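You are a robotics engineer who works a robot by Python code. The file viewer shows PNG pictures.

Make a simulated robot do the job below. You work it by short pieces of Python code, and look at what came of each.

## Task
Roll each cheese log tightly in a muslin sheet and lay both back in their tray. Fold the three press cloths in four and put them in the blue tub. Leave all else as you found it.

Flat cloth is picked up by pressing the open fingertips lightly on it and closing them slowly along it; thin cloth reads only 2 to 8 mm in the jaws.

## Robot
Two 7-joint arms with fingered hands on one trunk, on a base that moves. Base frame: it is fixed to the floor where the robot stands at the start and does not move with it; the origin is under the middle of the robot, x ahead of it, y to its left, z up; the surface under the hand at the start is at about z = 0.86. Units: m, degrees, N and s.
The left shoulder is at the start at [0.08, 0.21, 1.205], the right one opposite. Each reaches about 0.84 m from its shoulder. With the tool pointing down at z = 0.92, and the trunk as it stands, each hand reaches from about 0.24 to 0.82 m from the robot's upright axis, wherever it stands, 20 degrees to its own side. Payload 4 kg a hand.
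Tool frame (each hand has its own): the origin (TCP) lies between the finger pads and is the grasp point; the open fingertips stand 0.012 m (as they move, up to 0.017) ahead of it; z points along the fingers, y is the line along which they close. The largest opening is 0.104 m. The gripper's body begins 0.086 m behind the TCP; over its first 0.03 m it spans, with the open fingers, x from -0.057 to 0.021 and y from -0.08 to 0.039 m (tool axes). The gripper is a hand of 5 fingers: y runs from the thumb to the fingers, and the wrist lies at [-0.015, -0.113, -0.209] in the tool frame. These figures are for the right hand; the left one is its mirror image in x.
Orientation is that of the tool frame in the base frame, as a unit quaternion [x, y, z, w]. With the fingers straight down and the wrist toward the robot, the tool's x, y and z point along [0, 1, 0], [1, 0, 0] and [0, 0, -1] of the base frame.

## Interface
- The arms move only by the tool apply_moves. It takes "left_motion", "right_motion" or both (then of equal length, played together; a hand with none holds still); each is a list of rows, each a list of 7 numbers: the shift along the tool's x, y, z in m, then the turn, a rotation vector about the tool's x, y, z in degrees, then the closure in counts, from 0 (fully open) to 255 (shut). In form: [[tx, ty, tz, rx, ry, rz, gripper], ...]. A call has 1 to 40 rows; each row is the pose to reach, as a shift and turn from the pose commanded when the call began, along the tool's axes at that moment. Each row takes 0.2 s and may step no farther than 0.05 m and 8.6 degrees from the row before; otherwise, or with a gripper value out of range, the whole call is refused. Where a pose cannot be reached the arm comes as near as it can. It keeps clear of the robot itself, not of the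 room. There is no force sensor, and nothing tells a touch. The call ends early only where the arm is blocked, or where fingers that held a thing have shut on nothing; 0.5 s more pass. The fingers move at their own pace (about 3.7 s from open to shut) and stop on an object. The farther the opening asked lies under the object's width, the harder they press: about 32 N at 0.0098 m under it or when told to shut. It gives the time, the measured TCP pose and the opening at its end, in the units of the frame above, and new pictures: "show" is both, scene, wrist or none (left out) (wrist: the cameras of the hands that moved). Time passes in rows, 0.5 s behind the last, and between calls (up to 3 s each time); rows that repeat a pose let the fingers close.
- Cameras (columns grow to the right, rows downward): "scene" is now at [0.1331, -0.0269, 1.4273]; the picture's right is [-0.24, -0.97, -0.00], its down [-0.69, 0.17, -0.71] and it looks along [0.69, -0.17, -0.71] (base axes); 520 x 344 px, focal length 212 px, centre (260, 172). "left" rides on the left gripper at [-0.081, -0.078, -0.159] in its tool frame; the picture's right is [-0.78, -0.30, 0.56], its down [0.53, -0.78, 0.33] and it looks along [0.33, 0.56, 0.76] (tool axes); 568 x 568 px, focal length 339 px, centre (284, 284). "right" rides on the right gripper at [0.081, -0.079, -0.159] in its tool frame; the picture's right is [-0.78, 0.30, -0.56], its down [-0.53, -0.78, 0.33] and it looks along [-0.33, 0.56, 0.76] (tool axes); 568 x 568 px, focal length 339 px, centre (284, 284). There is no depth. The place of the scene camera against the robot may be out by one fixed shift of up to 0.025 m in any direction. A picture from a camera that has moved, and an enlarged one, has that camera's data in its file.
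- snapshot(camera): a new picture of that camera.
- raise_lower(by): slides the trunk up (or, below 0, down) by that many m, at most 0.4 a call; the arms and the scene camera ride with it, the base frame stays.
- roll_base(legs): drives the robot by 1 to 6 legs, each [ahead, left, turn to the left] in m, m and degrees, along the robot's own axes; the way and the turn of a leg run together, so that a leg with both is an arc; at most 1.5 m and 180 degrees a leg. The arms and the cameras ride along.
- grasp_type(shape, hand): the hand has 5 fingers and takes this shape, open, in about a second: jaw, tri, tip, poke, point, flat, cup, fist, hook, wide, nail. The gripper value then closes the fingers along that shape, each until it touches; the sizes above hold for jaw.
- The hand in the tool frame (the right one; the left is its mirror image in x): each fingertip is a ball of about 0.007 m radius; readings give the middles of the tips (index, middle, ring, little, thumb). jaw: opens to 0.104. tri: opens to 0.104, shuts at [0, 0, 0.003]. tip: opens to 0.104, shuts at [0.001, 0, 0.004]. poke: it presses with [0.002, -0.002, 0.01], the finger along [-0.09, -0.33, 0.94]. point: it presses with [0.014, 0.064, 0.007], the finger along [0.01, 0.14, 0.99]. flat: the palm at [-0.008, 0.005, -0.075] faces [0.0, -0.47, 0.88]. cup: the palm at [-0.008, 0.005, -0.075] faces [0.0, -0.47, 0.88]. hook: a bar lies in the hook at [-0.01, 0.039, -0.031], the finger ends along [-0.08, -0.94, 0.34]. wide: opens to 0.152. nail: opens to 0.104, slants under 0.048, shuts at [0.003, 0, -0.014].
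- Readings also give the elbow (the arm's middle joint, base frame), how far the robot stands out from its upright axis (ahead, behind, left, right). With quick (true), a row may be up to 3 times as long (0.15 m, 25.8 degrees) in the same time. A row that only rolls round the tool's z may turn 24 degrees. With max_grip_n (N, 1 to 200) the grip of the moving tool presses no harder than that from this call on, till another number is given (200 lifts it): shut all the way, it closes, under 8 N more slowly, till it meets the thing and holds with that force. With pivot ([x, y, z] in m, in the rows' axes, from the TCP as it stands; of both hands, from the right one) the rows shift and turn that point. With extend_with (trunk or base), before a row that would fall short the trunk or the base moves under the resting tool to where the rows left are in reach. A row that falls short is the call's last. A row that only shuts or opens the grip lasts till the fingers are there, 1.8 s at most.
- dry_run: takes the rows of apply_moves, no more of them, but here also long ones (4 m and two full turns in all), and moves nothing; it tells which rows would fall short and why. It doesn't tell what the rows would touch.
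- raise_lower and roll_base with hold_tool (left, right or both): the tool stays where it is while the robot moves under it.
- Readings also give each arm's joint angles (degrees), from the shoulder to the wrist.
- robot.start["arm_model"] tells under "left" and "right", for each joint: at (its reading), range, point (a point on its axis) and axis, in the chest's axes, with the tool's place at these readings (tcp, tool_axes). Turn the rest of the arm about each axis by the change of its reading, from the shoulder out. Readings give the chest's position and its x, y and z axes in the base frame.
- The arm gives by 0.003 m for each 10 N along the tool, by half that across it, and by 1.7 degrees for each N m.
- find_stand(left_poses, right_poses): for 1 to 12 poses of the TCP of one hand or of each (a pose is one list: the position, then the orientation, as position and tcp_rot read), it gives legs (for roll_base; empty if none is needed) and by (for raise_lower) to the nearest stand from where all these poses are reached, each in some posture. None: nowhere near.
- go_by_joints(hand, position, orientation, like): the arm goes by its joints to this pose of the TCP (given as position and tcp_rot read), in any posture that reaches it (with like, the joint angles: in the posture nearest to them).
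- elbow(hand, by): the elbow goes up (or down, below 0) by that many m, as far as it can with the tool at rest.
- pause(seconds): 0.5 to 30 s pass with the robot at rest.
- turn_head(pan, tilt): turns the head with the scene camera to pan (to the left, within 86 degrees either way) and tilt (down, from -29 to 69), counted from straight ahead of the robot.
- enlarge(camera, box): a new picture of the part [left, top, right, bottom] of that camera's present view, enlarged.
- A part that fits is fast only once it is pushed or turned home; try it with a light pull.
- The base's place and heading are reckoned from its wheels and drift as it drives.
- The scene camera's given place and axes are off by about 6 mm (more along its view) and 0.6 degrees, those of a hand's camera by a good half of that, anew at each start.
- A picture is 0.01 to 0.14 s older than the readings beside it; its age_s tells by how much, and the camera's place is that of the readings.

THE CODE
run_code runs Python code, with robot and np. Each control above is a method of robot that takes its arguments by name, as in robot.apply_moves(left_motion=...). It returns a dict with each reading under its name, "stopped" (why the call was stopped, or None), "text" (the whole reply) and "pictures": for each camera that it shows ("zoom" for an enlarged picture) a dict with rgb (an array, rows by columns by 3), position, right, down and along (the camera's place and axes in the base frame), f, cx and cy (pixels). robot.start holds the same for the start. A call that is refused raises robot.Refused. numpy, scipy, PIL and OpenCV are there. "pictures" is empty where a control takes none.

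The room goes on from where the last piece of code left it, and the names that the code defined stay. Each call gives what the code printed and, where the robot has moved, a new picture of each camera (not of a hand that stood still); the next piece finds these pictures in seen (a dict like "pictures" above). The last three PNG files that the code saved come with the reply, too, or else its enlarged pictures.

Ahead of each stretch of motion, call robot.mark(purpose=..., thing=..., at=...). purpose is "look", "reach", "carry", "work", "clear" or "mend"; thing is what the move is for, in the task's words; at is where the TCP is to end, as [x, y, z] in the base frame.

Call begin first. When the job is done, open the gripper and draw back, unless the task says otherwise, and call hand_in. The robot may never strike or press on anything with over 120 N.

Request:
begin()

```text
The code runs in /workdir/runs/start0.
time_s: 0.0
left_position: [0.4558, 0.1035, 1.0098]
left_tcp_rot: [0.708, 0.706, 0.001, -0.001]
left_width: 0.1037
left_shape: jaw
left_fingertips: [[-0.006, 0.0586, 0.003], [0.0113, 0.0597, 0.0042], [0.0285, 0.0604, -0.0006], [0.0431, 0.0568, -0.019], [-0.0006, -0.0589, 0.002]]
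left_joint angles: [-65.2, 52.3, 57.2, 117.9, -44.8, -98.3, -22.7]
left_elbow: [0.162, -0.007, 1.013]
right_position: [0.4731, -0.3564, 1.0222]
right_tcp_rot: [0.706, 0.708, 0.0, -0.001]
right_width: 0.1037
right_shape: jaw
right_fingertips: [[0.0066, 0.0577, 0.0023], [-0.0112, 0.0592, 0.0034], [-0.0268, 0.0591, 0.0006], [-0.0433, 0.0561, -0.0191], [0.0004, -0.0587, 0.0023]]
right_joint angles: [66.1, 52.8, -46.6, 107.7, 47.9, -98.3, 8.1]
right_elbow: [0.16, -0.427, 1.013]
trunk travel left (down, up): [-0.58, 0.26]
robot x, y, heading: [-0.001, -0.0012, -0.0]
stands out: [0.55, 0.27, 0.3, 0.5]
chest position: [0.0026, -0.0017, 1.2053]
chest axes: [[1.0, 0.0, -0.0021], [0.0, 1.0, 0.0014], [0.0021, -0.0014, 1.0]]
head pan, tilt: [-14.0, 44.9]
at 0 s; pictures: scene, right, left
```

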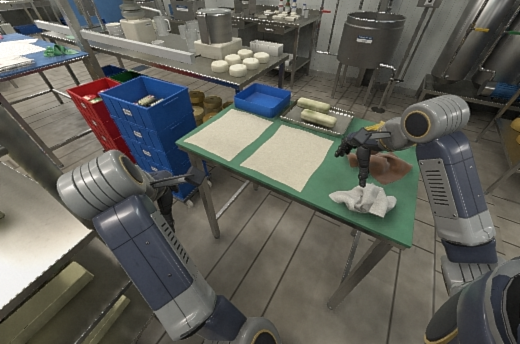

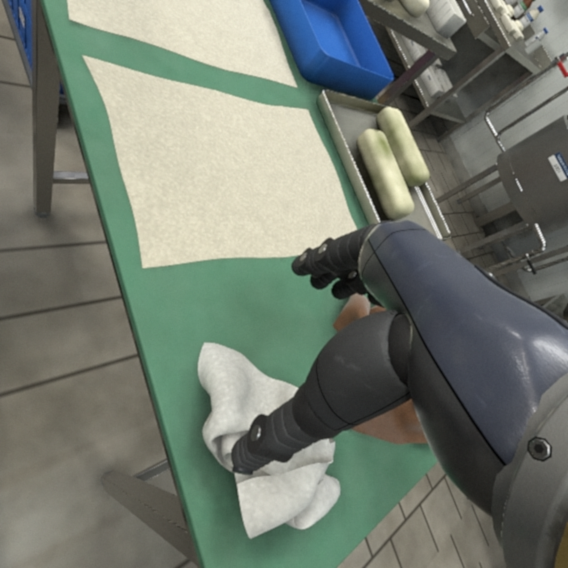

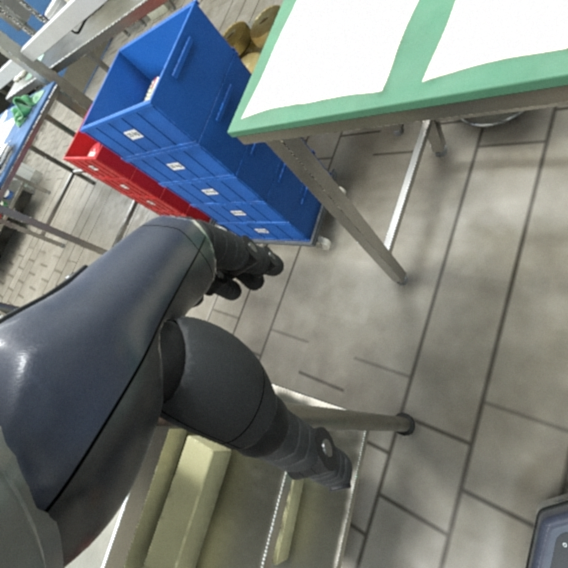

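```python
print(robot.start.keys())
for k,v in robot.start['pictures'].items():
    print(k, {a:b for a,b in v.items() if a!='rgb'})
print(robot.start['arm_model'])
r=robot.enlarge(camera='scene', box=[170,70,430,250])
r=robot.enlarge(camera='scene', box=[310,110,430,230])
r=robot.enlarge(camera='scene', box=[220,70,370,160])
```

```text
dict_keys(['stopped', 'text', 'time_s', 'left_position', 'left_tcp_rot', 'left_width', 'left_shape', 'left_fingertips', 'left_joint angles', 'left_elbow', 'right_position', 'right_tcp_rot', 'right_width', 'right_shape', 'right_fingertips', 'right_joint angles', 'right_elbow', 'trunk travel left (down, up)', 'robot x, y, heading', 'stands out', 'chest position', 'chest axes', 'head pan, tilt', 'pictures', 'arm_model'])
scene {'position': array([ 0.1331, -0.0269,  1.4273]), 'right': array([-2.419e-01, -9.703e-01, -8.000e-04]), 'down': array([-0.6869,  0.1719, -0.7062]), 'along': array([ 0.6854, -0.1703, -0.708 ]), 'f': 212.3, 'cx': 260.0, 'cy': 172.0, 'age_s': 0.04}
right {'position': array([ 0.3949, -0.2749,  1.1806]), 'right': array([ 0.2979, -0.7772,  0.5543]), 'down': array([-0.7763, -0.5352, -0.3333]), 'along': array([ 0.5556, -0.331 , -0.7627]), 'f': 339.4, 'cx': 284.0, 'cy': 284.0, 'age_s': 0.04}
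left {'position': array([0.3769, 0.0219, 1.1678]), 'right': array([-0.2973, -0.7749, -0.5578]), 'down': array([-0.7764,  0.5362, -0.3311]), 'along': array([ 0.5557,  0.3346, -0.7611]), 'f': 339.4, 'cx': 284.0, 'cy': 284.0, 'age_s': 0.039}
{'left': {'at': [-65.19, 52.31, 57.15, 117.86, -44.76, -98.27, -22.7], 'range': [[-107.0, 107.0], [-66.0, 124.0], [-147.0, 147.0], [2.0, 147.0], [-164.0, 164.0], [-115.0, 115.0], [-172.0, 172.0]], 'point': [[0.0773, 0.2118, 0.07], [0.0774, 0.2117, 0.0], [0.1075, 0.147, -0.0549], [0.1594, -0.0051, -0.1916], [0.2066, 0.0438, -0.1209], [0.3373, 0.1218, 0.015], [0.3796, 0.1216, -0.0408]], 'axis': [[-0.0021, 0.0014, 1.0], [-0.9077, -0.4197, -0.0013], [-0.3334, 0.7191, 0.6097], [-0.2782, -0.6929, 0.6652], [-0.6406, -0.3821, -0.666], [0.3063, -0.9226, 0.2346], [-0.6046, 0.0018, 0.7965]], 'slides': [False, False, False, False, False, False, False], 'tcp': [0.4515, 0.1064, -0.1938], 'tool_axes': [[0.0011, 1.0, -0.0014], [1.0, -0.0011, 0.0035], [0.0035, -0.0014, -1.0]]}, 'right': {'at': [66.13, 52.79, -46.59, 107.73, 47.92, -98.28, 8.1], 'range': [[-107.0, 107.0], [-66.0, 124.0], [-147.0, 147.0], [2.0, 147.0], [-164.0, 164.0], [-115.0, 115.0], [-172.0, 172.0]], 'point': [[0.0773, -0.2082, 0.0706], [0.0774, -0.2083, 0.0006], [0.1066, -0.2739, -0.0537], [0.1579, -0.4253, -0.1913], [0.2132, -0.3974, -0.1153], [0.3546, -0.3687, 0.0289], [0.397, -0.3686, -0.0269]], 'axis': [[0.0021, -0.0014, -1.0], [-0.9144, -0.4047, -0.0014], [0.3236, -0.7291, -0.603], [-0.4519, -0.679, 0.5785], [0.6932, 0.1409, 0.7068], [0.1139, -0.9898, 0.0856], [0.6044, 0.0006, -0.7967]], 'slides': [False, False, False, False, False, False, False], 'tcp': [0.4688, -0.3536, -0.18], 'tool_axes': [[-0.0017, 1.0, -0.0004], [1.0, 0.0017, 0.0033], [0.0033, -0.0004, -1.0]]}}
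at 0 s; pictures: 002_zoom.png, 003_zoom.png, 004_zoom.png
```

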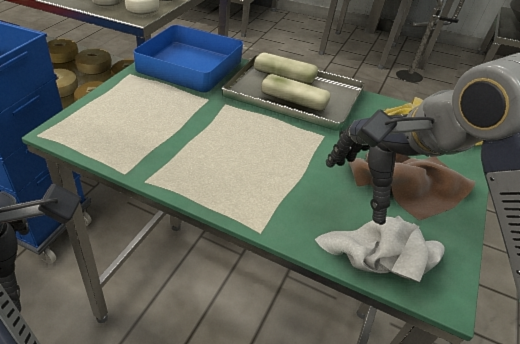

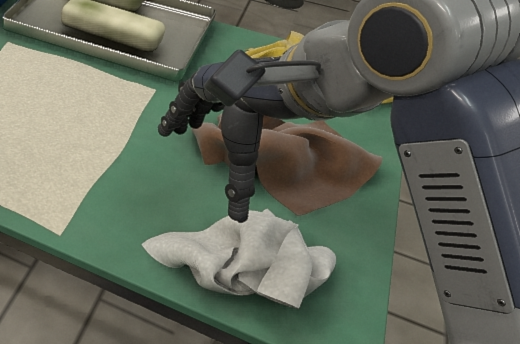

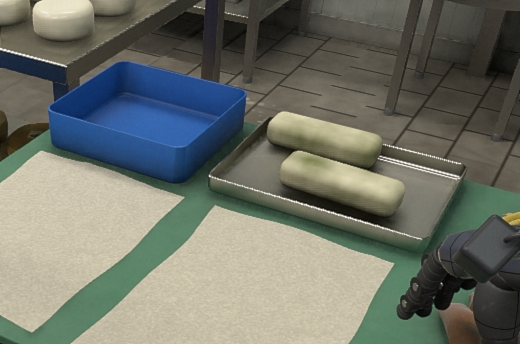

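```python
import cv2
from PIL import Image, ImageDraw
from scipy.spatial.transform import Rotation as R, Slerp
np.set_printoptions(precision=4, suppress=True, linewidth=160)
def ray(p,u,v):
    d=np.array(p['along'])+np.array(p['right'])*(u-p['cx'])/p['f']+np.array(p['down'])*(v-p['cy'])/p['f']
    return np.array(p['position']), d/np.linalg.norm(d)
def hit(p,u,v,z):
    o,d=ray(p,u,v); return o+d*(z-o[2])/d[2]
def proj(p,X):
    X=np.asarray(X,float)-np.array(p['position'])
    zc=X@np.array(p['along'])
    return np.stack([p['cx']+p['f']*(X@np.array(p['right']))/zc, p['cy']+p['f']*(X@np.array(p['down']))/zc],-1)
def tri(obs):
    A=np.zeros((3,3));b=np.zeros(3)
    for p,u,v in obs:
        o,d=ray(p,u,v);M=np.eye(3)-np.outer(d,d);A+=M;b+=M@o
    X=np.linalg.solve(A,b)
    return X,[np.round(proj(p,X)-np.array([u,v]),1) for p,u,v in obs]
def ortho(p,z,xr,yr,res=0.001,grid=0.05,fn=None):
    xs=np.arange(xr[1],xr[0],-res); ys=np.arange(yr[1],yr[0],-res)
    X,Y=np.meshgrid(xs,ys,indexing='ij')
    P=np.stack([X,Y,np.full_like(X,z)],-1)
    uv=proj(p,P).astype(np.float32)
    zc=(P-np.array(p['position']))@np.array(p['along'])
    uv[zc<=0.01]=-100
    im=cv2.remap(np.ascontiguousarray(p['rgb']),uv[...,0]-0.5,uv[...,1]-0.5,cv2.INTER_CUBIC)
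    if grid:
        ov=im.copy()
        for x in np.arange(np.ceil(xr[0]/grid)*grid,xr[1],grid):
            r_=int(round((xr[1]-x)/res)); cv2.line(ov,(0,r_),(im.shape[1],r_),(255,0,0),1)
        for y in np.arange(np.ceil(yr[0]/grid)*grid,yr[1],grid):
            c=int(round((yr[1]-y)/res)); cv2.line(ov,(c,0),(c,im.shape[0]),(255,0,0),1)
        im=cv2.addWeighted(ov,0.3,im,0.7,0)
        for x in np.arange(np.ceil(xr[0]/grid)*grid,xr[1],grid):
            r_=int(round((xr[1]-x)/res)); cv2.putText(im,'%.2f'%x,(2,r_-2),cv2.FONT_HERSHEY_SIMPLEX,0.4,(255,255,0),1,cv2.LINE_AA)
        for y in np.arange(np.ceil(yr[0]/grid)*grid,yr[1],grid):
            c=int(round((yr[1]-y)/res)); cv2.putText(im,'%.2f'%y,(c-16,12),cv2.FONT_HERSHEY_SIMPLEX,0.36,(255,255,0),1,cv2.LINE_AA)
    if fn: Image.fromarray(im).save(fn)
    return im
S0=robot.start['pictures']
zp=robot.enlarge(camera='scene', box=[170,70,430,250])['pictures']['zoom']
print({a:b for a,b in zp.items() if a!='rgb'})
# muslin corners
print(tri([(zp,262,233),(S0['right'],142,268)]))
print(tri([(zp,145,182),(S0['right'],82,55),(S0['left'],423,82)]))
print(tri([(zp,126,173),(S0['right'],68,19),(S0['left'],382,92)]))
print(tri([(zp,37,136),(S0['left'],243,118)]))
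print(tri([(zp,224,105),(S0['right'],308,109)]))
ortho(zp,0.86,(0.25,1.25),(-0.8,0.45),res=0.00125,fn='o1.png');
ortho(S0['right'],0.86,(0.25,1.25),(-0.8,0.45),res=0.00125,fn='o2.png');
```

```text
{'position': array([ 0.1331, -0.0269,  1.4273]), 'right': array([-0.2419, -0.9703, -0.0008]), 'down': array([-0.6869,  0.1719, -0.7062]), 'along': array([ 0.6854, -0.1703, -0.708 ]), 'f': 405.7, 'cx': 183.6, 'cy': 194.9, 'age_s': 0.04}
(array([ 0.5392, -0.2688,  0.8792]), [array([0.1, 0.1]), array([ 0. , -0.3])])
(array([ 0.7259, -0.0948,  0.864 ]), [array([0.3, 2.4]), array([ 0.8, -1. ]), array([-1.7, -2.8])])
(array([ 0.7581, -0.0596,  0.8649]), [array([-0.4,  3.5]), array([ 2. , -1.8]), array([-0.9, -3.7])])
(array([0.9953, 0.1271, 0.8293]), [array([-0.2,  0. ]), array([ 0.2, -0.2])])
(array([ 0.9697, -0.3402,  0.858 ]), [array([-0.2,  0.7]), array([ 1. , -0.6])])
at 0 s; pictures: o1.png, o2.png
```

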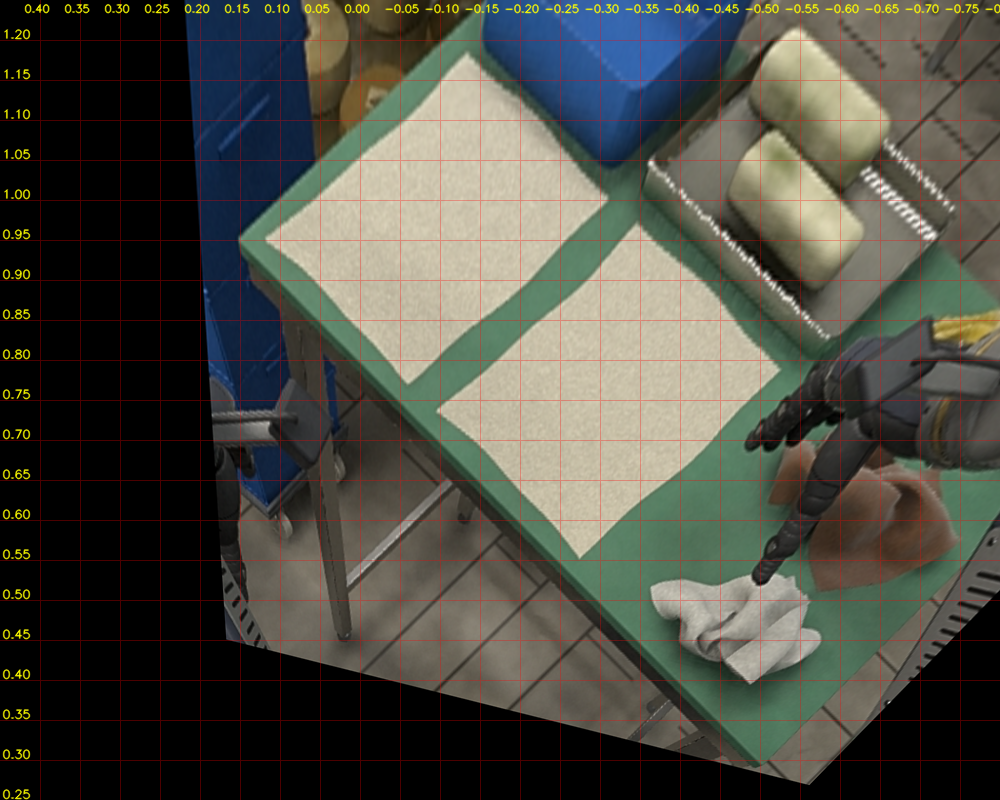

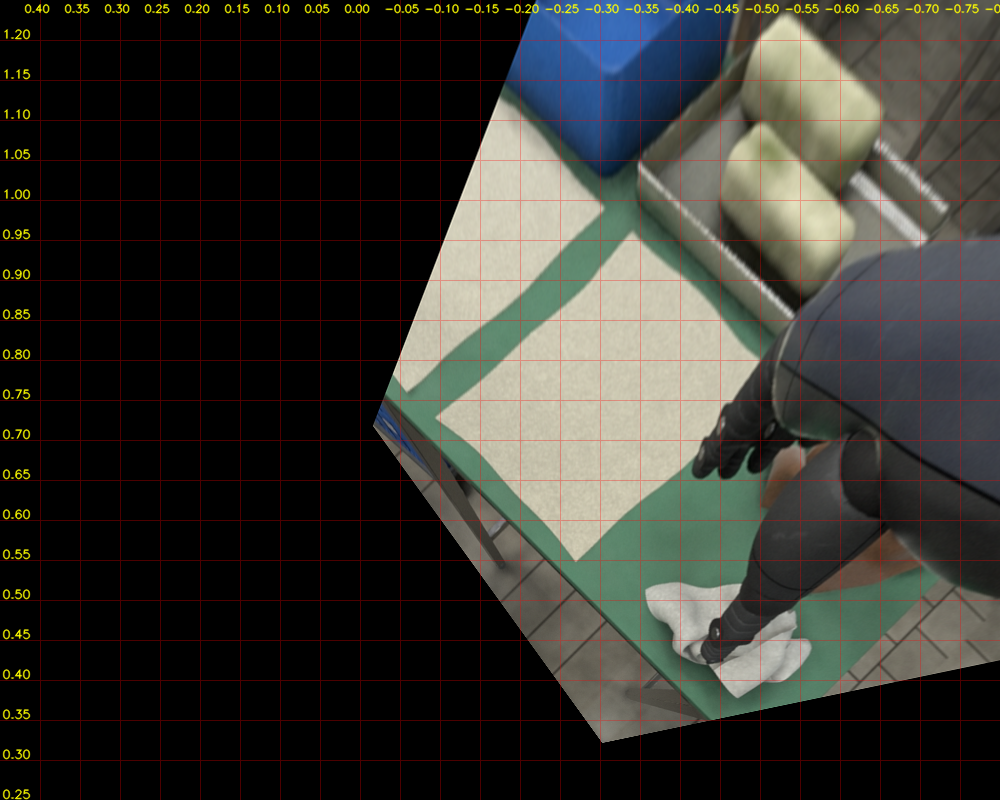

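```python
r=robot.enlarge(camera='scene', box=[0,120,300,344])
r=robot.enlarge(camera='scene', box=[180,160,460,344])
ortho(S0['scene'],0.0,(-0.3,1.6),(-1.0,1.2),res=0.0025,grid=0.1,fn='o1.png');
ortho(S0['left'],0.0,(-0.3,1.6),(-1.0,1.2),res=0.0025,grid=0.1,fn='o2.png');
Image.fromarray(S0['scene']['rgb']).resize((1300,860),Image.LANCZOS).save('o3.png')
```

```text
at 0 s; pictures: o1.png, o2.png, o3.png
```

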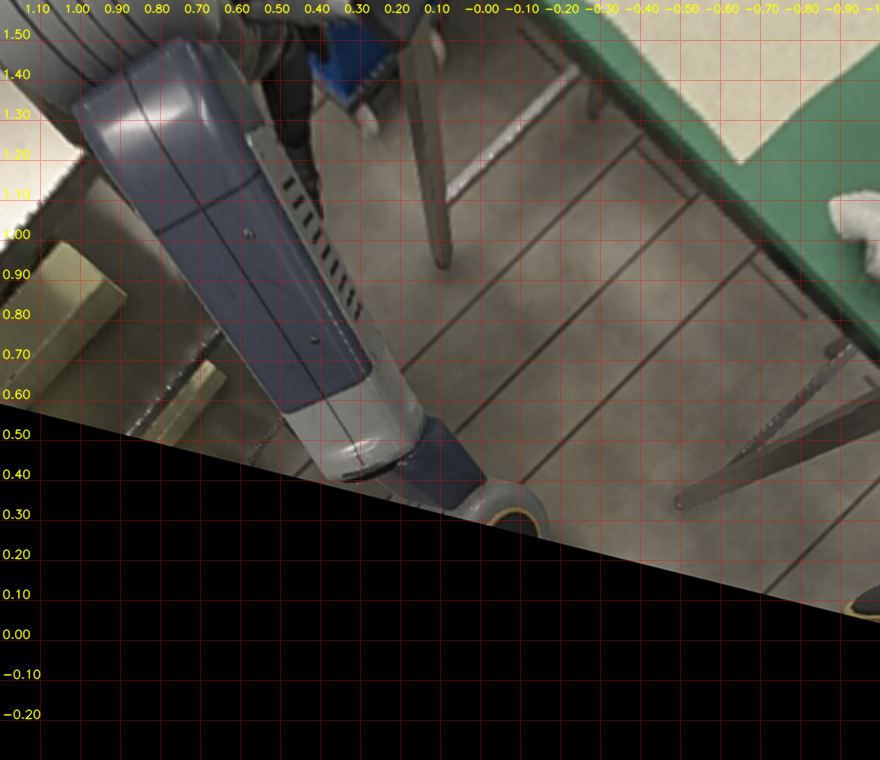

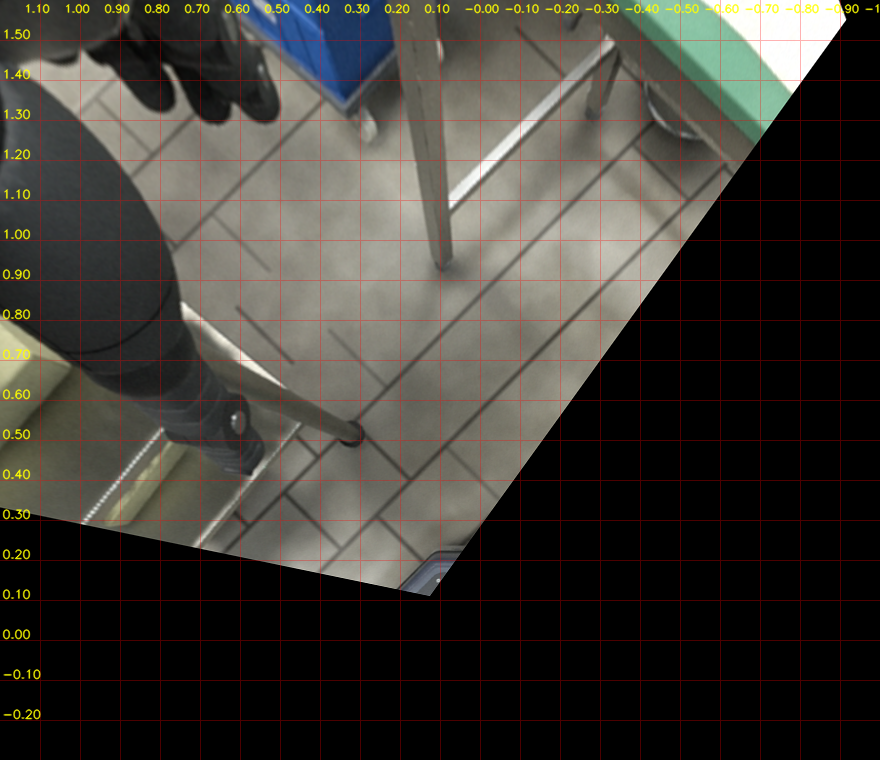

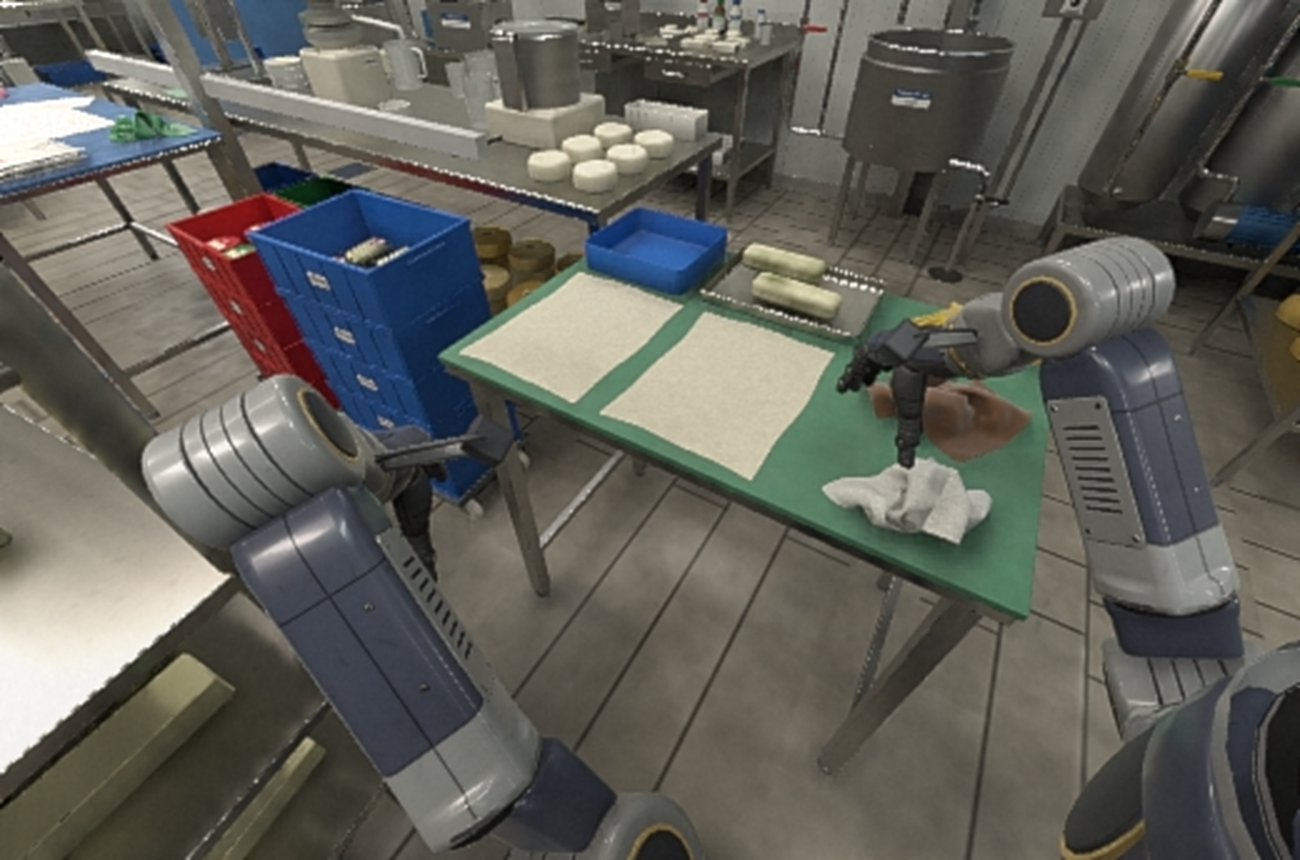

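```python
robot.mark(purpose='look', thing='the table and the floor in front of it', at=[0.456,0.104,1.01])
r=robot.turn_head(pan=0, tilt=60)
print(r['text'])
p=r['pictures']['scene']; S1=p
Image.fromarray(p['rgb']).resize((1040,688),Image.LANCZOS).save('o3.png')
```

```text
time_s: 1.2
left_position: [0.4561, 0.1037, 1.0093]
left_tcp_rot: [0.708, 0.706, 0.0, -0.001]
left_width: 0.1037
left_shape: jaw
left_fingertips: [[-0.006, 0.0586, 0.003], [0.0113, 0.0597, 0.0042], [0.0285, 0.0604, -0.0006], [0.0431, 0.0568, -0.019], [-0.0006, -0.0589, 0.002]]
left_joint angles: [-65.1, 52.3, 57.2, 117.7, -44.7, -98.2, -22.7]
left_elbow: [0.162, -0.006, 1.013]
right_position: [0.4735, -0.3563, 1.0223]
right_tcp_rot: [0.706, 0.708, 0.001, -0.002]
right_width: 0.1037
right_shape: jaw
right_fingertips: [[0.0066, 0.0577, 0.0023], [-0.0112, 0.0592, 0.0034], [-0.0268, 0.0591, 0.0006], [-0.0433, 0.0561, -0.0191], [0.0004, -0.0587, 0.0023]]
right_joint angles: [66.0, 52.9, -46.6, 107.6, 48.0, -98.3, 8.1]
right_elbow: [0.161, -0.427, 1.013]
trunk travel left (down, up): [-0.58, 0.26]
robot x, y, heading: [-0.001, -0.0012, -0.0]
stands out: [0.55, 0.27, 0.3, 0.5]
chest position: [0.0025, -0.0017, 1.2053]
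chest axes: [[1.0, 0.0, -0.0021], [0.0, 1.0, 0.0014], [0.0021, -0.0014, 1.0]]
head pan, tilt: [-0.1, 60.0]
at 1 s; pictures: scene, o3.png
```

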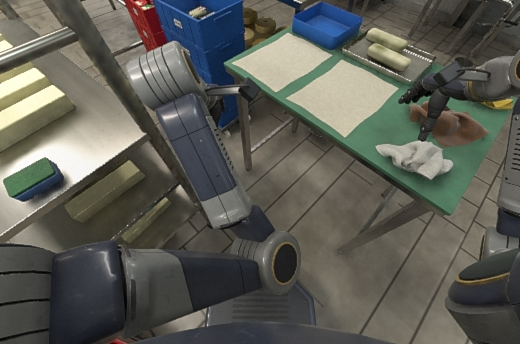

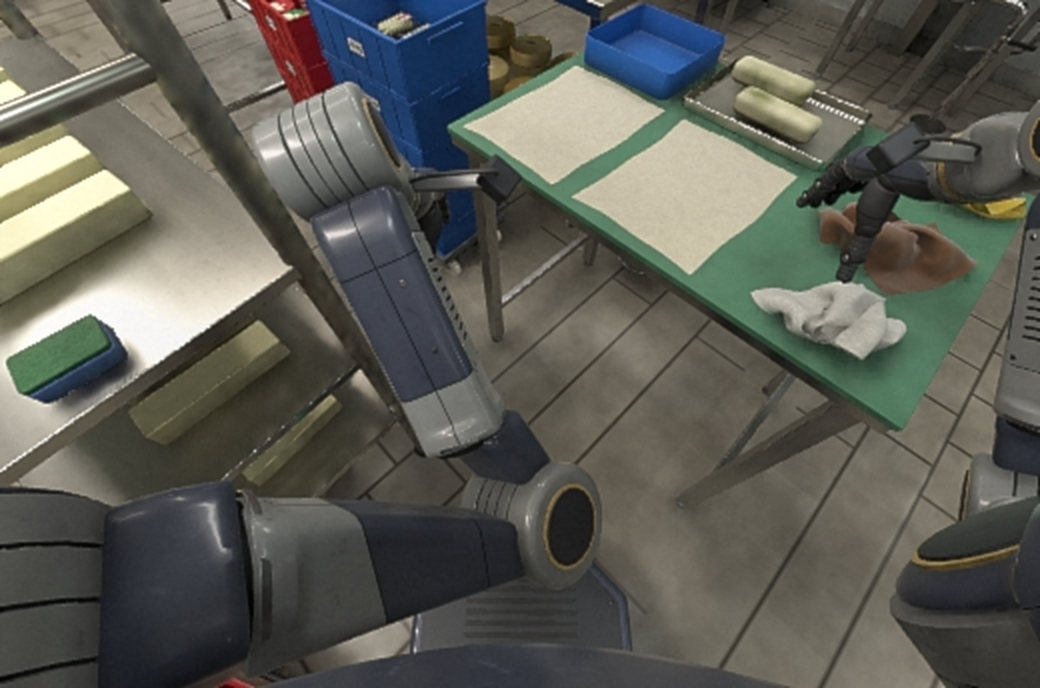

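```python
from scipy.optimize import least_squares
AM=robot.start['arm_model']
def fk(h,q,allp=False):
    m=AM[h]; Rm=np.eye(3); t=np.zeros(3); pts=[]
    for i in range(7):
        a=np.array(m['axis'][i]); a=a/np.linalg.norm(a); p=np.array(m['point'][i])
        pts.append(Rm@p+t)
        Ri=R.from_rotvec(a*np.radians(q[i]-m['at'][i])).as_matrix()
        t=t+Rm@(p-Ri@p); Rm=Rm@Ri
    T=Rm@np.array(m['tcp'])+t; O=Rm@np.array(m['tool_axes']).T
    return (T,O,np.array(pts)) if allp else (T,O)
for h in ['left','right']:
    T,O,P=fk(h,AM[h]['at'],True); print(h,np.linalg.norm(P[3]-P[1]),np.linalg.norm(P[5]-P[3]), O.T@(P[5]-T))
    T,O,P=fk(h,[0]*7,True); print(P,T,O)
# table edge estimate
for nm,p,a,b in [('scene1',S1,(449/2,125/2),(899/2,429/2)),('scene0',S0['scene'],(440/2.5,357/2.5),(1026/2.5,613/2.5))]:
    A=hit(p,*a,0.86);B=hit(p,*b,0.86);d=A-B;print(nm,A,B,np.degrees(np.arctan2(d[1],d[0]))-90,np.linalg.norm(d))
print(hit(S0['left'],228,131,0.86),hit(S0['left'],568,76,0.86),hit(S0['right'],45,0,0.86),hit(S0['right'],204,568,0.86))
print('post',hit(S0['left'],405,424,0.0))
```

```text
left 0.30072711883034425 0.300725090406504 [ 0.015  -0.1135 -0.2092]
[[ 0.0773  0.2118  0.07  ]
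 [ 0.0774  0.2117  0.    ]
 [ 0.0776  0.2116 -0.09  ]
 [ 0.0579  0.2113 -0.3001]
 [ 0.0781  0.2111 -0.3961]
 [ 0.0785  0.2109 -0.6001]
 [ 0.0786  0.2107 -0.6701]] [ 0.0437  0.1955 -0.8356] [[-0.0002  0.7998 -0.6002]
 [ 1.     -0.0008 -0.0013]
 [-0.0015 -0.6002 -0.7998]]
right 0.30065737975310036 0.3006368074604306 [-0.015  -0.1135 -0.2093]
[[ 0.0773 -0.2082  0.0706]
 [ 0.0774 -0.2083  0.0006]
 [ 0.0776 -0.2084 -0.0894]
 [ 0.058  -0.2087 -0.2994]
 [ 0.0782 -0.2089 -0.3954]
 [ 0.0787 -0.2092 -0.5994]
 [ 0.0789 -0.2092 -0.6694]] [ 0.044  -0.1945 -0.8349] [[ 0.      0.8    -0.6   ]
 [ 1.     -0.0008 -0.001 ]
 [-0.0013 -0.6    -0.8   ]]
scene1 [0.9555 0.1459 0.86  ] [ 0.2957 -0.502   0.86  ] -45.51898170436231 0.9247310379955691
scene0 [0.9467 0.1496 0.86  ] [ 0.2983 -0.5027  0.86  ] -44.82943443357696 0.9197085653670962
[0.9422 0.1526 0.86  ] [ 0.612 -0.171  0.86 ] [ 0.76   -0.0313  0.86  ] [ 0.35   -0.4378  0.86  ]
post [0.5148 0.3196 0.    ]
at 1 s; pictures: none, as the robot has not moved
```

```python
TH=np.radians(-45.3)
RT=R.from_euler('z',TH).as_matrix()   # table frame -> base frame
def B(p): return RT@np.asarray(p,float)
def Tf(p): return RT.T@np.asarray(p,float)
def campT(p):
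    q=dict(p)
    for k in ['position','right','down','along']: q[k]=Tf(p[k])
    return q
def baseT(r):
    x,y,h=r['robot x, y, heading']; p=Tf([x,y,0]); return np.array([p[0],p[1],h-np.degrees(TH)])
robot.mark(purpose='reach', thing='the cheese logs on the table', at=list(B([0.76,0.36,1.01])))
r=robot.roll_base(legs=[[0.27,0.11,-45.3]])
print(r['stopped'],r['robot x, y, heading'],baseT(r))
b=baseT(r)
if r['stopped'] is None:
    r=robot.roll_base(legs=[[0.30-b[0],0.255-b[1],0]])
    print(r['text'],baseT(r))
```

```text
None [0.2856, -0.0074, -44.4] [0.2061 0.1978 0.9   ]
time_s: 5.9
left_position: [0.7936, -0.2759, 1.0098]
left_tcp_rot: [0.922, 0.387, 0.0, -0.001]
left_width: 0.1037
left_shape: jaw
left_fingertips: [[-0.006, 0.0586, 0.003], [0.0113, 0.0597, 0.0042], [0.0285, 0.0604, -0.0006], [0.0431, 0.0568, -0.019], [-0.0006, -0.0589, 0.002]]
left_joint angles: [-65.1, 52.4, 57.1, 117.7, -44.8, -98.3, -22.7]
left_elbow: [0.506, -0.148, 1.014]
right_position: [0.484, -0.616, 1.022]
right_tcp_rot: [0.922, 0.388, 0.001, -0.001]
right_width: 0.1037
right_shape: jaw
right_fingertips: [[0.0066, 0.0577, 0.0023], [-0.0112, 0.0592, 0.0034], [-0.0268, 0.0591, 0.0006], [-0.0433, 0.0561, -0.0191], [0.0004, -0.0587, 0.0023]]
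right_joint angles: [66.1, 52.8, -46.6, 107.7, 47.9, -98.3, 8.1]
right_elbow: [0.211, -0.447, 1.013]
trunk travel left (down, up): [-0.58, 0.26]
robot x, y, heading: [0.3974, -0.0306, -44.3]
stands out: [0.55, 0.27, 0.3, 0.5]
chest position: [0.3963, -0.0333, 1.2053]
chest axes: [[0.714, -0.7002, -0.0022], [0.7002, 0.714, 0.0013], [0.0006, -0.0025, 1.0]]
head pan, tilt: [-0.1, 60.0] [0.3013 0.2609 1.    ]
at 6 s; pictures: scene, right, left
```

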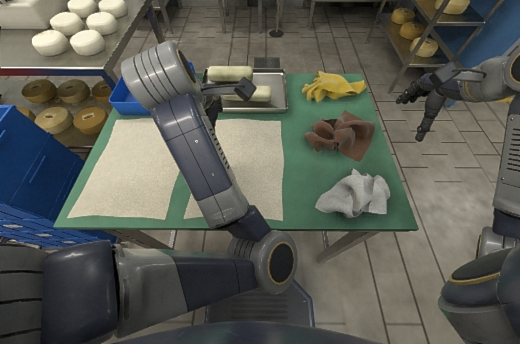

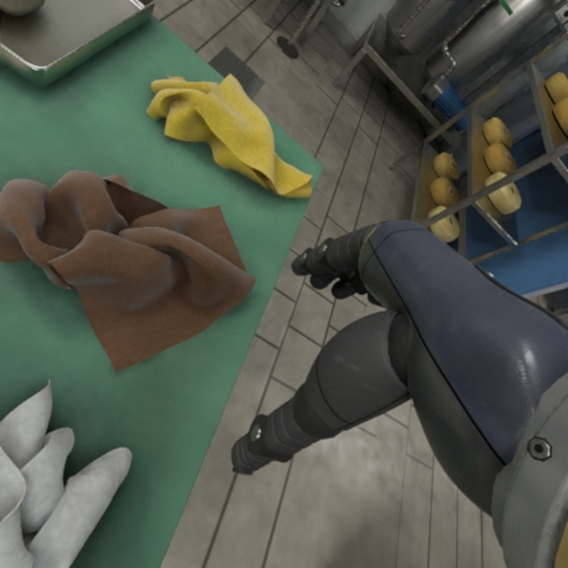

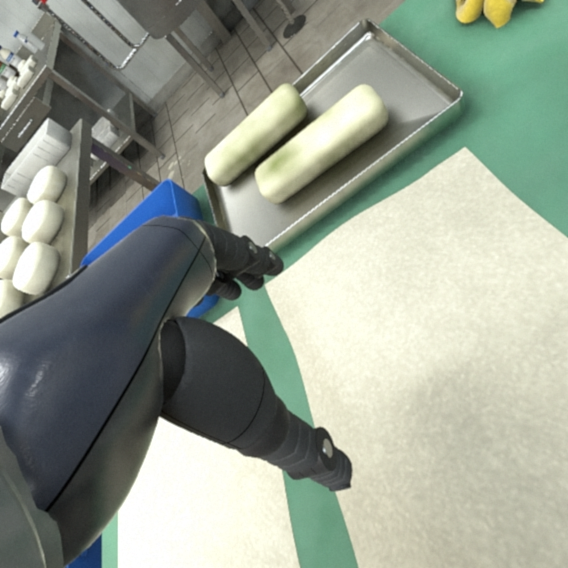

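```python
P2={k:campT(v) for k,v in seen.items()}
def zoom(cam,box,fn=None,scale=None):
    p=campT(robot.enlarge(camera=cam,box=box)['pictures']['zoom'])
    if fn: Image.fromarray(p['rgb']).save(fn)
    return p
zl=zoom('left',[180,0,490,310],'o1.png')
zs=zoom('scene',[190,50,330,143],'o2.png')
a=ortho(P2['left'],0.86,(0.5,1.25),(-0.2,0.85),res=0.002)
b_=ortho(P2['scene'],0.86,(0.5,1.25),(-0.2,0.85),res=0.002)
c=ortho(P2['right'],0.86,(0.5,1.25),(-0.2,0.85),res=0.002)
d=ortho(campT(S0['right']),0.86,(0.5,1.25),(-0.2,0.85),res=0.002)
Image.fromarray(np.vstack([np.hstack([a,b_]),np.hstack([c,d])])).save('o3.png')
```

```text
at 6 s; pictures: o1.png, o2.png, o3.png
```

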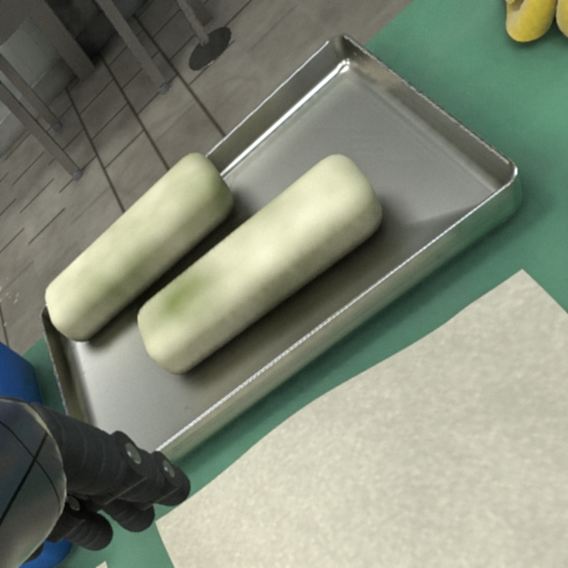

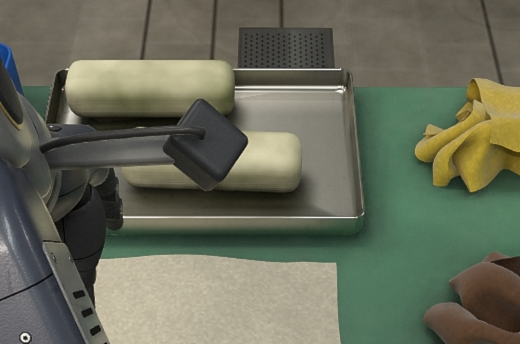

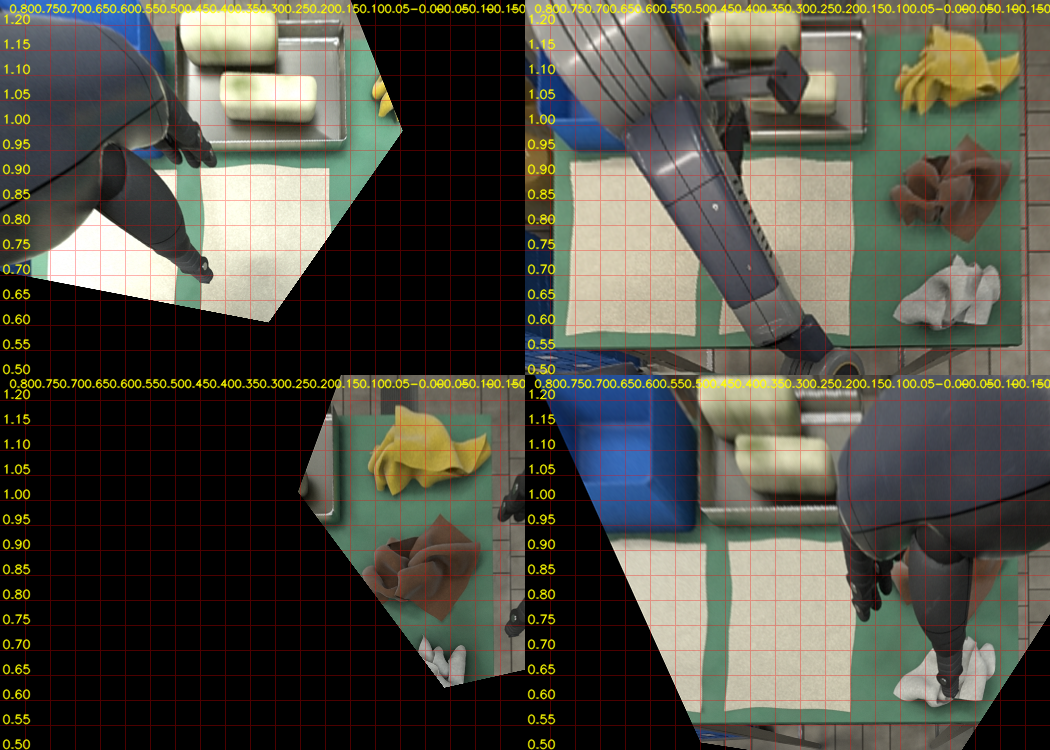

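```python
def sdf_log(X,c,yaw,r,L,fil):
    a=np.array([-np.sin(yaw),np.cos(yaw),0]); d=X-c; h=d@a; rad=np.linalg.norm(d-h[...,None]*a,axis=-1)
    q1=rad-(r-fil); q2=np.abs(h)-(L/2-fil)
    return np.minimum(np.maximum(q1,q2),0)+np.hypot(np.maximum(q1,0),np.maximum(q2,0))-fil
def sil_res(p,pts,c,yaw,r,L,fil):
    out=[]
    for u,v in pts:
        o,d=ray(p,u,v); t0=(c-o)@d; ts=t0+np.linspace(-0.12,0.12,481)
        out.append(sdf_log(o+ts[:,None]*d,c,yaw,r,L,fil).min())
    return np.array(out)
near=[(160,284),(200,251),(250,211),(300,172),(333,154),(352,162),(370,184),(382,211),(372,232),(330,264),(280,301),(230,339),(180,373),(160,366),(145,345),(138,317)]
far=[(60,272),(100,236),(140,199),(175,166),(195,153),(210,162),(226,186),(234,203),(225,222),(180,260),(130,302),(82,341),(62,332),(46,298)]
LOG={}
for nm,pts,c0 in [('near',near,[1.0,0.32]),('far',far,[1.1,0.39])]:
    f=lambda x: sil_res(zl,pts,np.array([x[0],x[1],0.863+x[3]]),x[2],x[3],x[4],x[5])
    s=least_squares(f,[*c0,0,0.026,0.17,0.012],x_scale=[.01,.01,.05,.01,.01,.01],diff_step=None); print(nm,s.x,np.degrees(s.x[2]),np.abs(s.fun).max()); LOG[nm]=s.x
print('tray rim', [hit(zl,*q,0.886) for q in [(341,34),(519,172),(160,450),(44,312)]])
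print('tray bottom',hit(zl,522,200,0.86),hit(zl,172,463,0.86),hit(zl,347,66,0.863),hit(zl,350,335,0.86))
print('muslin R far corners',hit(zl,523,269,0.861),hit(zl,156,521,0.861),hit(zl,320,398,0.861), 'L',hit(zl,104,563,0.861))
print('tri corner',tri([(zl,523,269),(zs,336,263)]))
# cross checks left/right wrist
zr=zoom('right',[0,0,200,200],'o1.png'); zl2=zoom('left',[400,0,568,168],'o2.png')
```

```text
near [ 1.0168  0.3104 -0.0375  0.028   0.1682  0.0174] -2.1473998248495563 0.00192574145921574
far [1.1232 0.3783 0.0045 0.0262 0.1675 0.0139] 0.257113963083356 0.0019135500946775505
tray rim [array([1.1599, 0.1742, 0.886 ]), array([0.948 , 0.1699, 0.886 ]), array([0.9411, 0.4174, 0.886 ]), array([1.1547, 0.4775, 0.886 ])]
tray bottom [0.9545 0.1685 0.86  ] [0.9488 0.4242 0.86  ] [1.1618 0.1781 0.863 ] [0.9482 0.2821 0.86  ]
muslin R far corners [0.9134 0.1926 0.861 ] [0.9142 0.4496 0.861 ] [0.9204 0.3165 0.861 ] L [0.9098 0.499  0.861 ]
tri corner (array([0.8839, 0.2035, 0.9029]), [array([ 0.4, -6.2]), array([-1.8,  2.7])])
at 6 s; pictures: o1.png, o2.png
```

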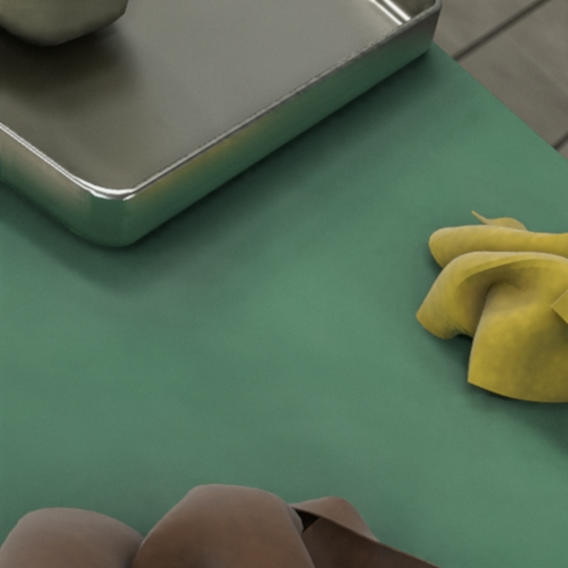

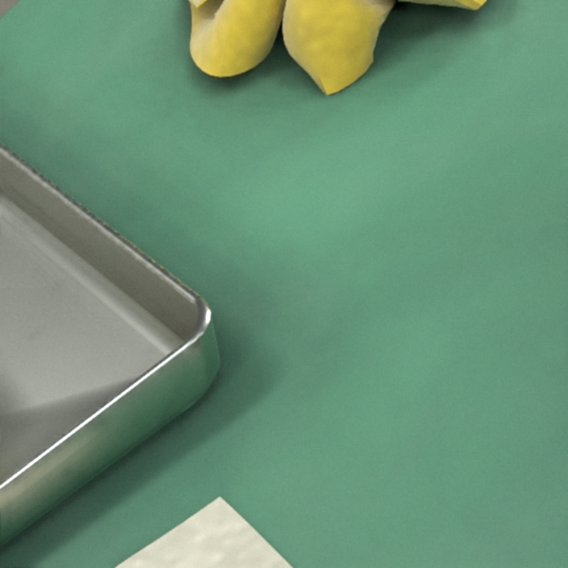

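```python
print('yellow corner',tri([(zr,468,382),(zl2,329,95)]))
print('tray rim corner',tri([(zr,110,194),(zl2,208,326)]))
print('tray bottom corner',tri([(zr,112,246),(zl2,215,380)]))
def Rtool(yaw=0,tilt=0,roll=0):
    # table frame; yaw: turn to the left about z; tilt: fingers swing forward (along tool y); roll: fingers swing toward tool +x (left)
    O=np.array([[0,1,0],[1,0,0],[0,0,-1.]]).T
    return R.from_euler('z',yaw,degrees=True).as_matrix()@R.from_euler('x',roll,degrees=True).as_matrix()@R.from_euler('y',-tilt,degrees=True).as_matrix()@O
def ik_all(h,pos,O,stand,zc=1.2053,n=40,seed=0):
    Rb=R.from_euler('z',stand[2],degrees=True).as_matrix(); c=np.array([stand[0],stand[1],zc])
    p=Rb.T@(np.array(pos)-c); Ot=Rb.T@O
    lo,hi=np.array(AM[h]['range']).T; rng=np.random.default_rng(seed); sols=[]
    def f(q):
        T,Q=fk(h,q); return np.r_[(T-p)*100,R.from_matrix(Q@Ot.T).as_rotvec()*20]
    for i in range(n):
        q0=np.clip(np.array(AM[h]['at'])+rng.normal(0,45,7),lo+1,hi-1)
        s=least_squares(f,q0,bounds=(lo,hi),max_nfev=60)
        if s.cost<1e-3:
            e=Rb@fk(h,s.x,True)[2][3]+c; sols.append((s.x,e))
    return sols
print(Rtool(0,30,0)[:,2],Rtool(0,0,20)[:,2])
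st=[0.301,0.261,1.0]
def show(h,pos,O,st,zc=1.2053,n=14):
    s=ik_all(h,pos,O,st,zc,n); s.sort(key=lambda a:a[1][1])
    print(h,pos,len(s)); 
    for q,e in ([s[0],s[len(s)//2],s[-1]] if s else []): print('   ',np.round(q),e)
show('left',[1.123,0.378,0.888],Rtool(0,25),st)
show('left',[1.123,0.378,0.888],Rtool(0,15),st)
show('right',[1.017,0.31,0.888],Rtool(0,15),st)
show('left',[0.89,0.72,0.875],Rtool(0,0),st)
show('right',[0.89,0.53,0.875],Rtool(0,0),st)
show('right',[0.89,0.53,0.875],Rtool(0,0),[0.33,0.30,30])
show('left',[0.89,0.72,0.875],Rtool(0,0),[0.33,0.30,30])
```

```text
yellow corner (array([1.0489, 0.0749, 0.8272]), [array([ 4.8, -9.7]), array([ 8.7, 11.5])])
tray rim corner (array([0.9517, 0.1712, 0.8843]), [array([-3.6,  7. ]), array([-5.2, -6.9])])
tray bottom corner (array([0.9534, 0.1717, 0.8617]), [array([-3.2,  5.9]), array([-4.5, -5.9])])
[ 0.5    0.    -0.866] [ 0.      0.342  -0.9397]
left [1.123, 0.378, 0.888] 7
    [ -17.   74.  106.   15. -104.   -9.    3.] [0.649  0.3759 1.1308]
    [-15.  68.  51.  15. -55. -16.   9.] [0.6353 0.3909 1.0803]
    [-14.  66.  36.  15. -45. -17.  13.] [0.634  0.4025 1.0707]
left [1.123, 0.378, 0.888] 0
right [1.017, 0.31, 0.888] 10
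    [ -5.  73. -87.  41.  27. -50.  71.] [0.6686 0.0641 1.1155]
    [ -8.  64. -61.  41.   9. -53.  60.] [0.6464 0.0768 1.0645]
    [-18.  56. -23.  41. -15. -52.  45.] [0.6092 0.1238 1.0217]
left [0.89, 0.72, 0.875] 6
    [  0.  75.  93.  62. -42. -67. -75.] [0.6657 0.4593 1.1309]
    [ 10.  52.  45.  62.  -6. -77. -51.] [0.6001 0.5035 1.0084]
    [ 32.  45.   1.  62.  19. -75. -33.] [0.5417 0.5795 0.9786]
right [0.89, 0.53, 0.875] 0
right [0.89, 0.53, 0.875] 8
    [ 14.  68. -85.  71.  31. -85.  89.] [0.7739 0.2145 1.0925]
    [  4.  48. -49.  71.   0. -91.  68.] [0.7016 0.2375 0.9962]
    [-36.  41.  23.  71. -41. -81.  41.] [0.5691 0.3304 0.9689]
left [0.89, 0.72, 0.875] 8
    [-28.  70.  75.  43. -37. -60. -53.] [0.5728 0.5143 1.1002]
    [-21.  60.  41.  43. -12. -65. -40.] [0.5426 0.5506 1.0427]
    [ -9.  56.   6.  43.  12. -65. -28.] [0.5124 0.6065 1.0198]
at 6 s; pictures: none, as the robot has not moved
```

```python
from scipy.interpolate import PchipInterpolator
ST={'r':r}; CMD={}; GR={'left':0,'right':0}; TIPS=[]
def meas(h,r=None):
    r=r or ST['r']; return Tf(r[h+'_position']), RT.T@R.from_quat(r[h+'_tcp_rot']).as_matrix()
def sync(hs=('left','right')):
    for h in hs: CMD[h]=meas(h)
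sync()
def ang(O):
    M=O@np.array([[0,1,0],[1,0,0],[0,0,-1.]]).T.T
    e=R.from_matrix(M).as_euler('ZXY',degrees=True); return np.array([e[0],-e[2],e[1]])
def rep(r=None):
    r=r or ST['r']; print('t=%.1f'%r['time_s'],'stopped:',r['stopped'],'base',baseT(r),'chest z %.3f'%r['chest position'][2])
    for h in ('left','right'):
        p,O=meas(h,r); print(' ',h,p,'ytr',np.round(ang(O),1),'err mm',np.round((p-CMD[h][0])*1000,1),'w %.4f'%r[h+'_width'],'elbow',np.round(Tf(r[h+'_elbow']),2),'q',np.round(r[h+'_joint angles']).astype(int))
def dense(h,wps,ns,smooth=True,start=None):
    p0,O0=start or CMD[h]; P=[p0];Os=[O0];G=[GR[h]]
    for w in wps:
        if w is None: w=(None,None,None)
        P.append(np.array(w[0],float) if w[0] is not None else P[-1]); Os.append(w[1] if w[1] is not None else Os[-1]); G.append(w[2] if len(w)>2 and w[2] is not None else G[-1])
    t=np.r_[0,np.cumsum(ns)]; tt=np.arange(1,t[-1]+1); P=np.array(P)
    if smooth and len(wps)>1: pos=PchipInterpolator(t,P)(tt)
    else: pos=np.stack([np.interp(tt,t,P[:,i]) for i in range(3)],1)
    rot=Slerp(t,R.from_matrix(np.array(Os)))(tt).as_matrix(); g=np.interp(tt,t,G)
    return pos,rot,g
def segn(h,wps,v,w):
    p,O=CMD[h]; out=[]
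    for i,x in enumerate(wps):
        if x is None: out.append(1); continue
        p2=np.array(x[0],float) if x[0] is not None else p; O2=x[1] if x[1] is not None else O
        vi=v[i] if np.ndim(v) else v
        out.append(int(max(1,np.ceil(np.linalg.norm(p2-p)/vi-1e-6),np.ceil(np.degrees(R.from_matrix(O.T@O2).magnitude())/w-1e-6)))); p,O=p2,O2
    return np.array(out)
def rows_of(ref,pos,rot,g):
    p0,O0=ref
    return [[*map(float,O0.T@(p-p0)),*map(float,R.from_matrix(O0.T@O).as_rotvec(degrees=True)),int(round(gg))] for p,O,gg in zip(pos,rot,g)]
def plan(L=None,Rr=None,v=0.035,w=7.5,n=None,smooth=True):
    W={h:x for h,x in (('left',L),('right',Rr)) if x}
    ns=np.max([segn(h,x,v,w) for h,x in W.items()],0)
    if n is not None: ns=np.maximum(ns,n)
    for it in range(40):
        D={h:dense(h,x,ns,smooth) for h,x in W.items()}; bad=set()
        for h,(pos,rot,g) in D.items():
            stp=np.linalg.norm(np.diff(np.vstack([CMD[h][0],pos]),axis=0),axis=1)
            for k in np.where(stp>0.0485)[0]: bad.add(int(np.searchsorted(np.cumsum(ns),k+1)))
        if not bad: break
        for k in bad: ns[k]+=1
    return D
def play(D,grip_n=None,show=None,quiet=False,**kw):
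    N=len(next(iter(D.values()))[0]); k=0; nc=int(np.ceil(N/40)); step=int(np.ceil(N/nc))
    while k<N:
        e=min(N,k+step); a=dict(kw)
        for h,(pos,rot,g) in D.items(): a[h+'_motion']=rows_of(CMD[h],pos[k:e],rot[k:e],g[k:e])
        if grip_n is not None: a['max_grip_n']=grip_n
        if show: a['show']=show
        r=robot.apply_moves(**a); ST['r']=r
        for h,(pos,rot,g) in D.items():
            CMD[h]=(pos[e-1],rot[e-1]); GR[h]=int(round(g[e-1])); TIPS.append((h,r[h+'_shape'],r[h+'_width'],GR[h],np.array(r[h+'_fingertips'])))
        if r['stopped']:
            print('STOPPED',r['stopped']); rep(); print(r['text'][:600]); sync(list(D)); raise RuntimeError('stopped')
        k=e
    if not quiet: rep()
    return r
def move(L=None,Rr=None,v=0.035,w=7.5,n=None,smooth=True,**kw):
    return play(plan(L,Rr,v,w,n,smooth),**kw)
def dry(L=None,Rr=None):
    a={}
    for h,wps in (('left',L),('right',Rr)):
        if wps:
            pos,rot,g=dense(h,wps,[1]*len(wps),False); a[h+'_motion']=rows_of(CMD[h],pos,rot,g)
    r=robot.dry_run(**a); print(r['text']); return r
def ride(fn,**kw):
    # base or trunk move: carry the commanded poses along
    r0=ST['r']; r=fn(**kw); ST['r']=r
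    b0,b1=baseT(r0),baseT(r); Rz=R.from_euler('z',b1[2]-b0[2],degrees=True).as_matrix()
    for h in CMD:
        p,O=CMD[h]; p=Rz@(p-np.r_[b0[:2],0])+np.r_[b1[:2],0]; p[2]+=r['chest position'][2]-r0['chest position'][2]; CMD[h]=(p,Rz@O)
    return r
def goto_base(u,w,hd=0):
    b=baseT(ST['r']); dth=np.radians(hd-b[2]); d=R.from_euler('z',-(b[2]+np.degrees(dth)/2),degrees=True).apply([u-b[0],w-b[1],0])/np.sinc(dth/2/np.pi)
    r=ride(robot.roll_base,legs=[[float(d[0]),float(d[1]),float(np.degrees(dth))]]); rep(); return r
def mark(purpose,thing,at): robot.mark(purpose=purpose,thing=thing,at=[float(x) for x in B(at)])
def cnt(wd): return int(round(255*(1-wd/0.104)))
rep()
print('--- far log'); dry(L=[([1.0,0.378,0.99],Rtool(0,20)),([1.123,0.378,0.889],Rtool(0,20))])
print('--- near pinch, base 0.33'); dry(L=[([0.58,0.43,0.875],Rtool(0,0))],Rr=[([0.58,0.215,0.875],Rtool(0,0))])
print('--- near pinch, base 0.33, trunk +0.12'); dry(L=[([0.58,0.43,0.755],Rtool(0,0))],Rr=[([0.58,0.215,0.755],Rtool(0,0))])
print('--- near pinch, base 0.30, yawed'); dry(L=[([0.61,0.43,0.875],Rtool(-20,0))],Rr=[([0.61,0.215,0.875],Rtool(20,0))])
print('--- flat start'); dry(Rr=[([0.64,0.32,0.87],Rtool(0,-28))])
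```

```text
t=5.9 stopped: None base [0.3013 0.2609 1.    ] chest z 1.205
  left [0.7543 0.37   1.0098] ytr [ 0.8 -0.1  0. ] err mm [0. 0. 0.] w 0.1037 elbow [0.46 0.26 1.01] q [-65  52  57 118 -45 -98 -23]
  right [ 0.7783 -0.0893  1.022 ] ytr [ 0.9 -0.1  0.2] err mm [0. 0. 0.] w 0.1037 elbow [ 0.47 -0.16  1.01] q [ 66  53 -47 108  48 -98   8]
--- far log
every row is in reach
left fingertips at the last pose, as now bent (base frame): [[1.093, -0.575, 0.907], [1.106, -0.564, 0.906], [1.118, -0.552, 0.91], [1.122, -0.535, 0.927], [1.02, -0.492, 0.868]]
--- near pinch, base 0.33
every row is in reach
left fingertips at the last pose, as now bent (base frame): [[0.751, -0.154, 0.872], [0.763, -0.143, 0.871], [0.776, -0.131, 0.875], [0.785, -0.119, 0.894], [0.673, -0.066, 0.873]]
right fingertips at the last pose, as now bent (base frame): [[0.606, -0.297, 0.873], [0.595, -0.309, 0.872], [0.582, -0.321, 0.876], [0.57, -0.33, 0.895], [0.519, -0.218, 0.874]]
--- near pinch, base 0.33, trunk +0.12
every row is in reach
left fingertips at the last pose, as now bent (base frame): [[0.751, -0.154, 0.752], [0.763, -0.143, 0.751], [0.776, -0.132, 0.755], [0.785, -0.119, 0.774], [0.673, -0.067, 0.753]]
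right fingertips at the last pose, as now bent (base frame): [[0.606, -0.297, 0.753], [0.594, -0.309, 0.752], [0.582, -0.321, 0.756], [0.57, -0.33, 0.775], [0.519, -0.218, 0.754]]
--- near pinch, base 0.30, yawed
every row is in reach
left fingertips at the last pose, as now bent (base frame): [[0.754, -0.185, 0.872], [0.77, -0.179, 0.871], [0.786, -0.173, 0.875], [0.798, -0.164, 0.894], [0.711, -0.076, 0.873]]
right fingertips at the last pose, as now bent (base frame): [[0.637, -0.3, 0.873], [0.631, -0.316, 0.872], [0.623, -0.331, 0.876], [0.615, -0.344, 0.895], [0.529, -0.256, 0.874]]
--- flat start
every row is in reach
right fingertips at the last pose, as now bent (base frame): [[0.717, -0.26, 0.841], [0.705, -0.272, 0.839], [0.694, -0.285, 0.843], [0.689, -0.301, 0.861], [0.64, -0.191, 0.897]]
at 6 s; pictures: scene
```

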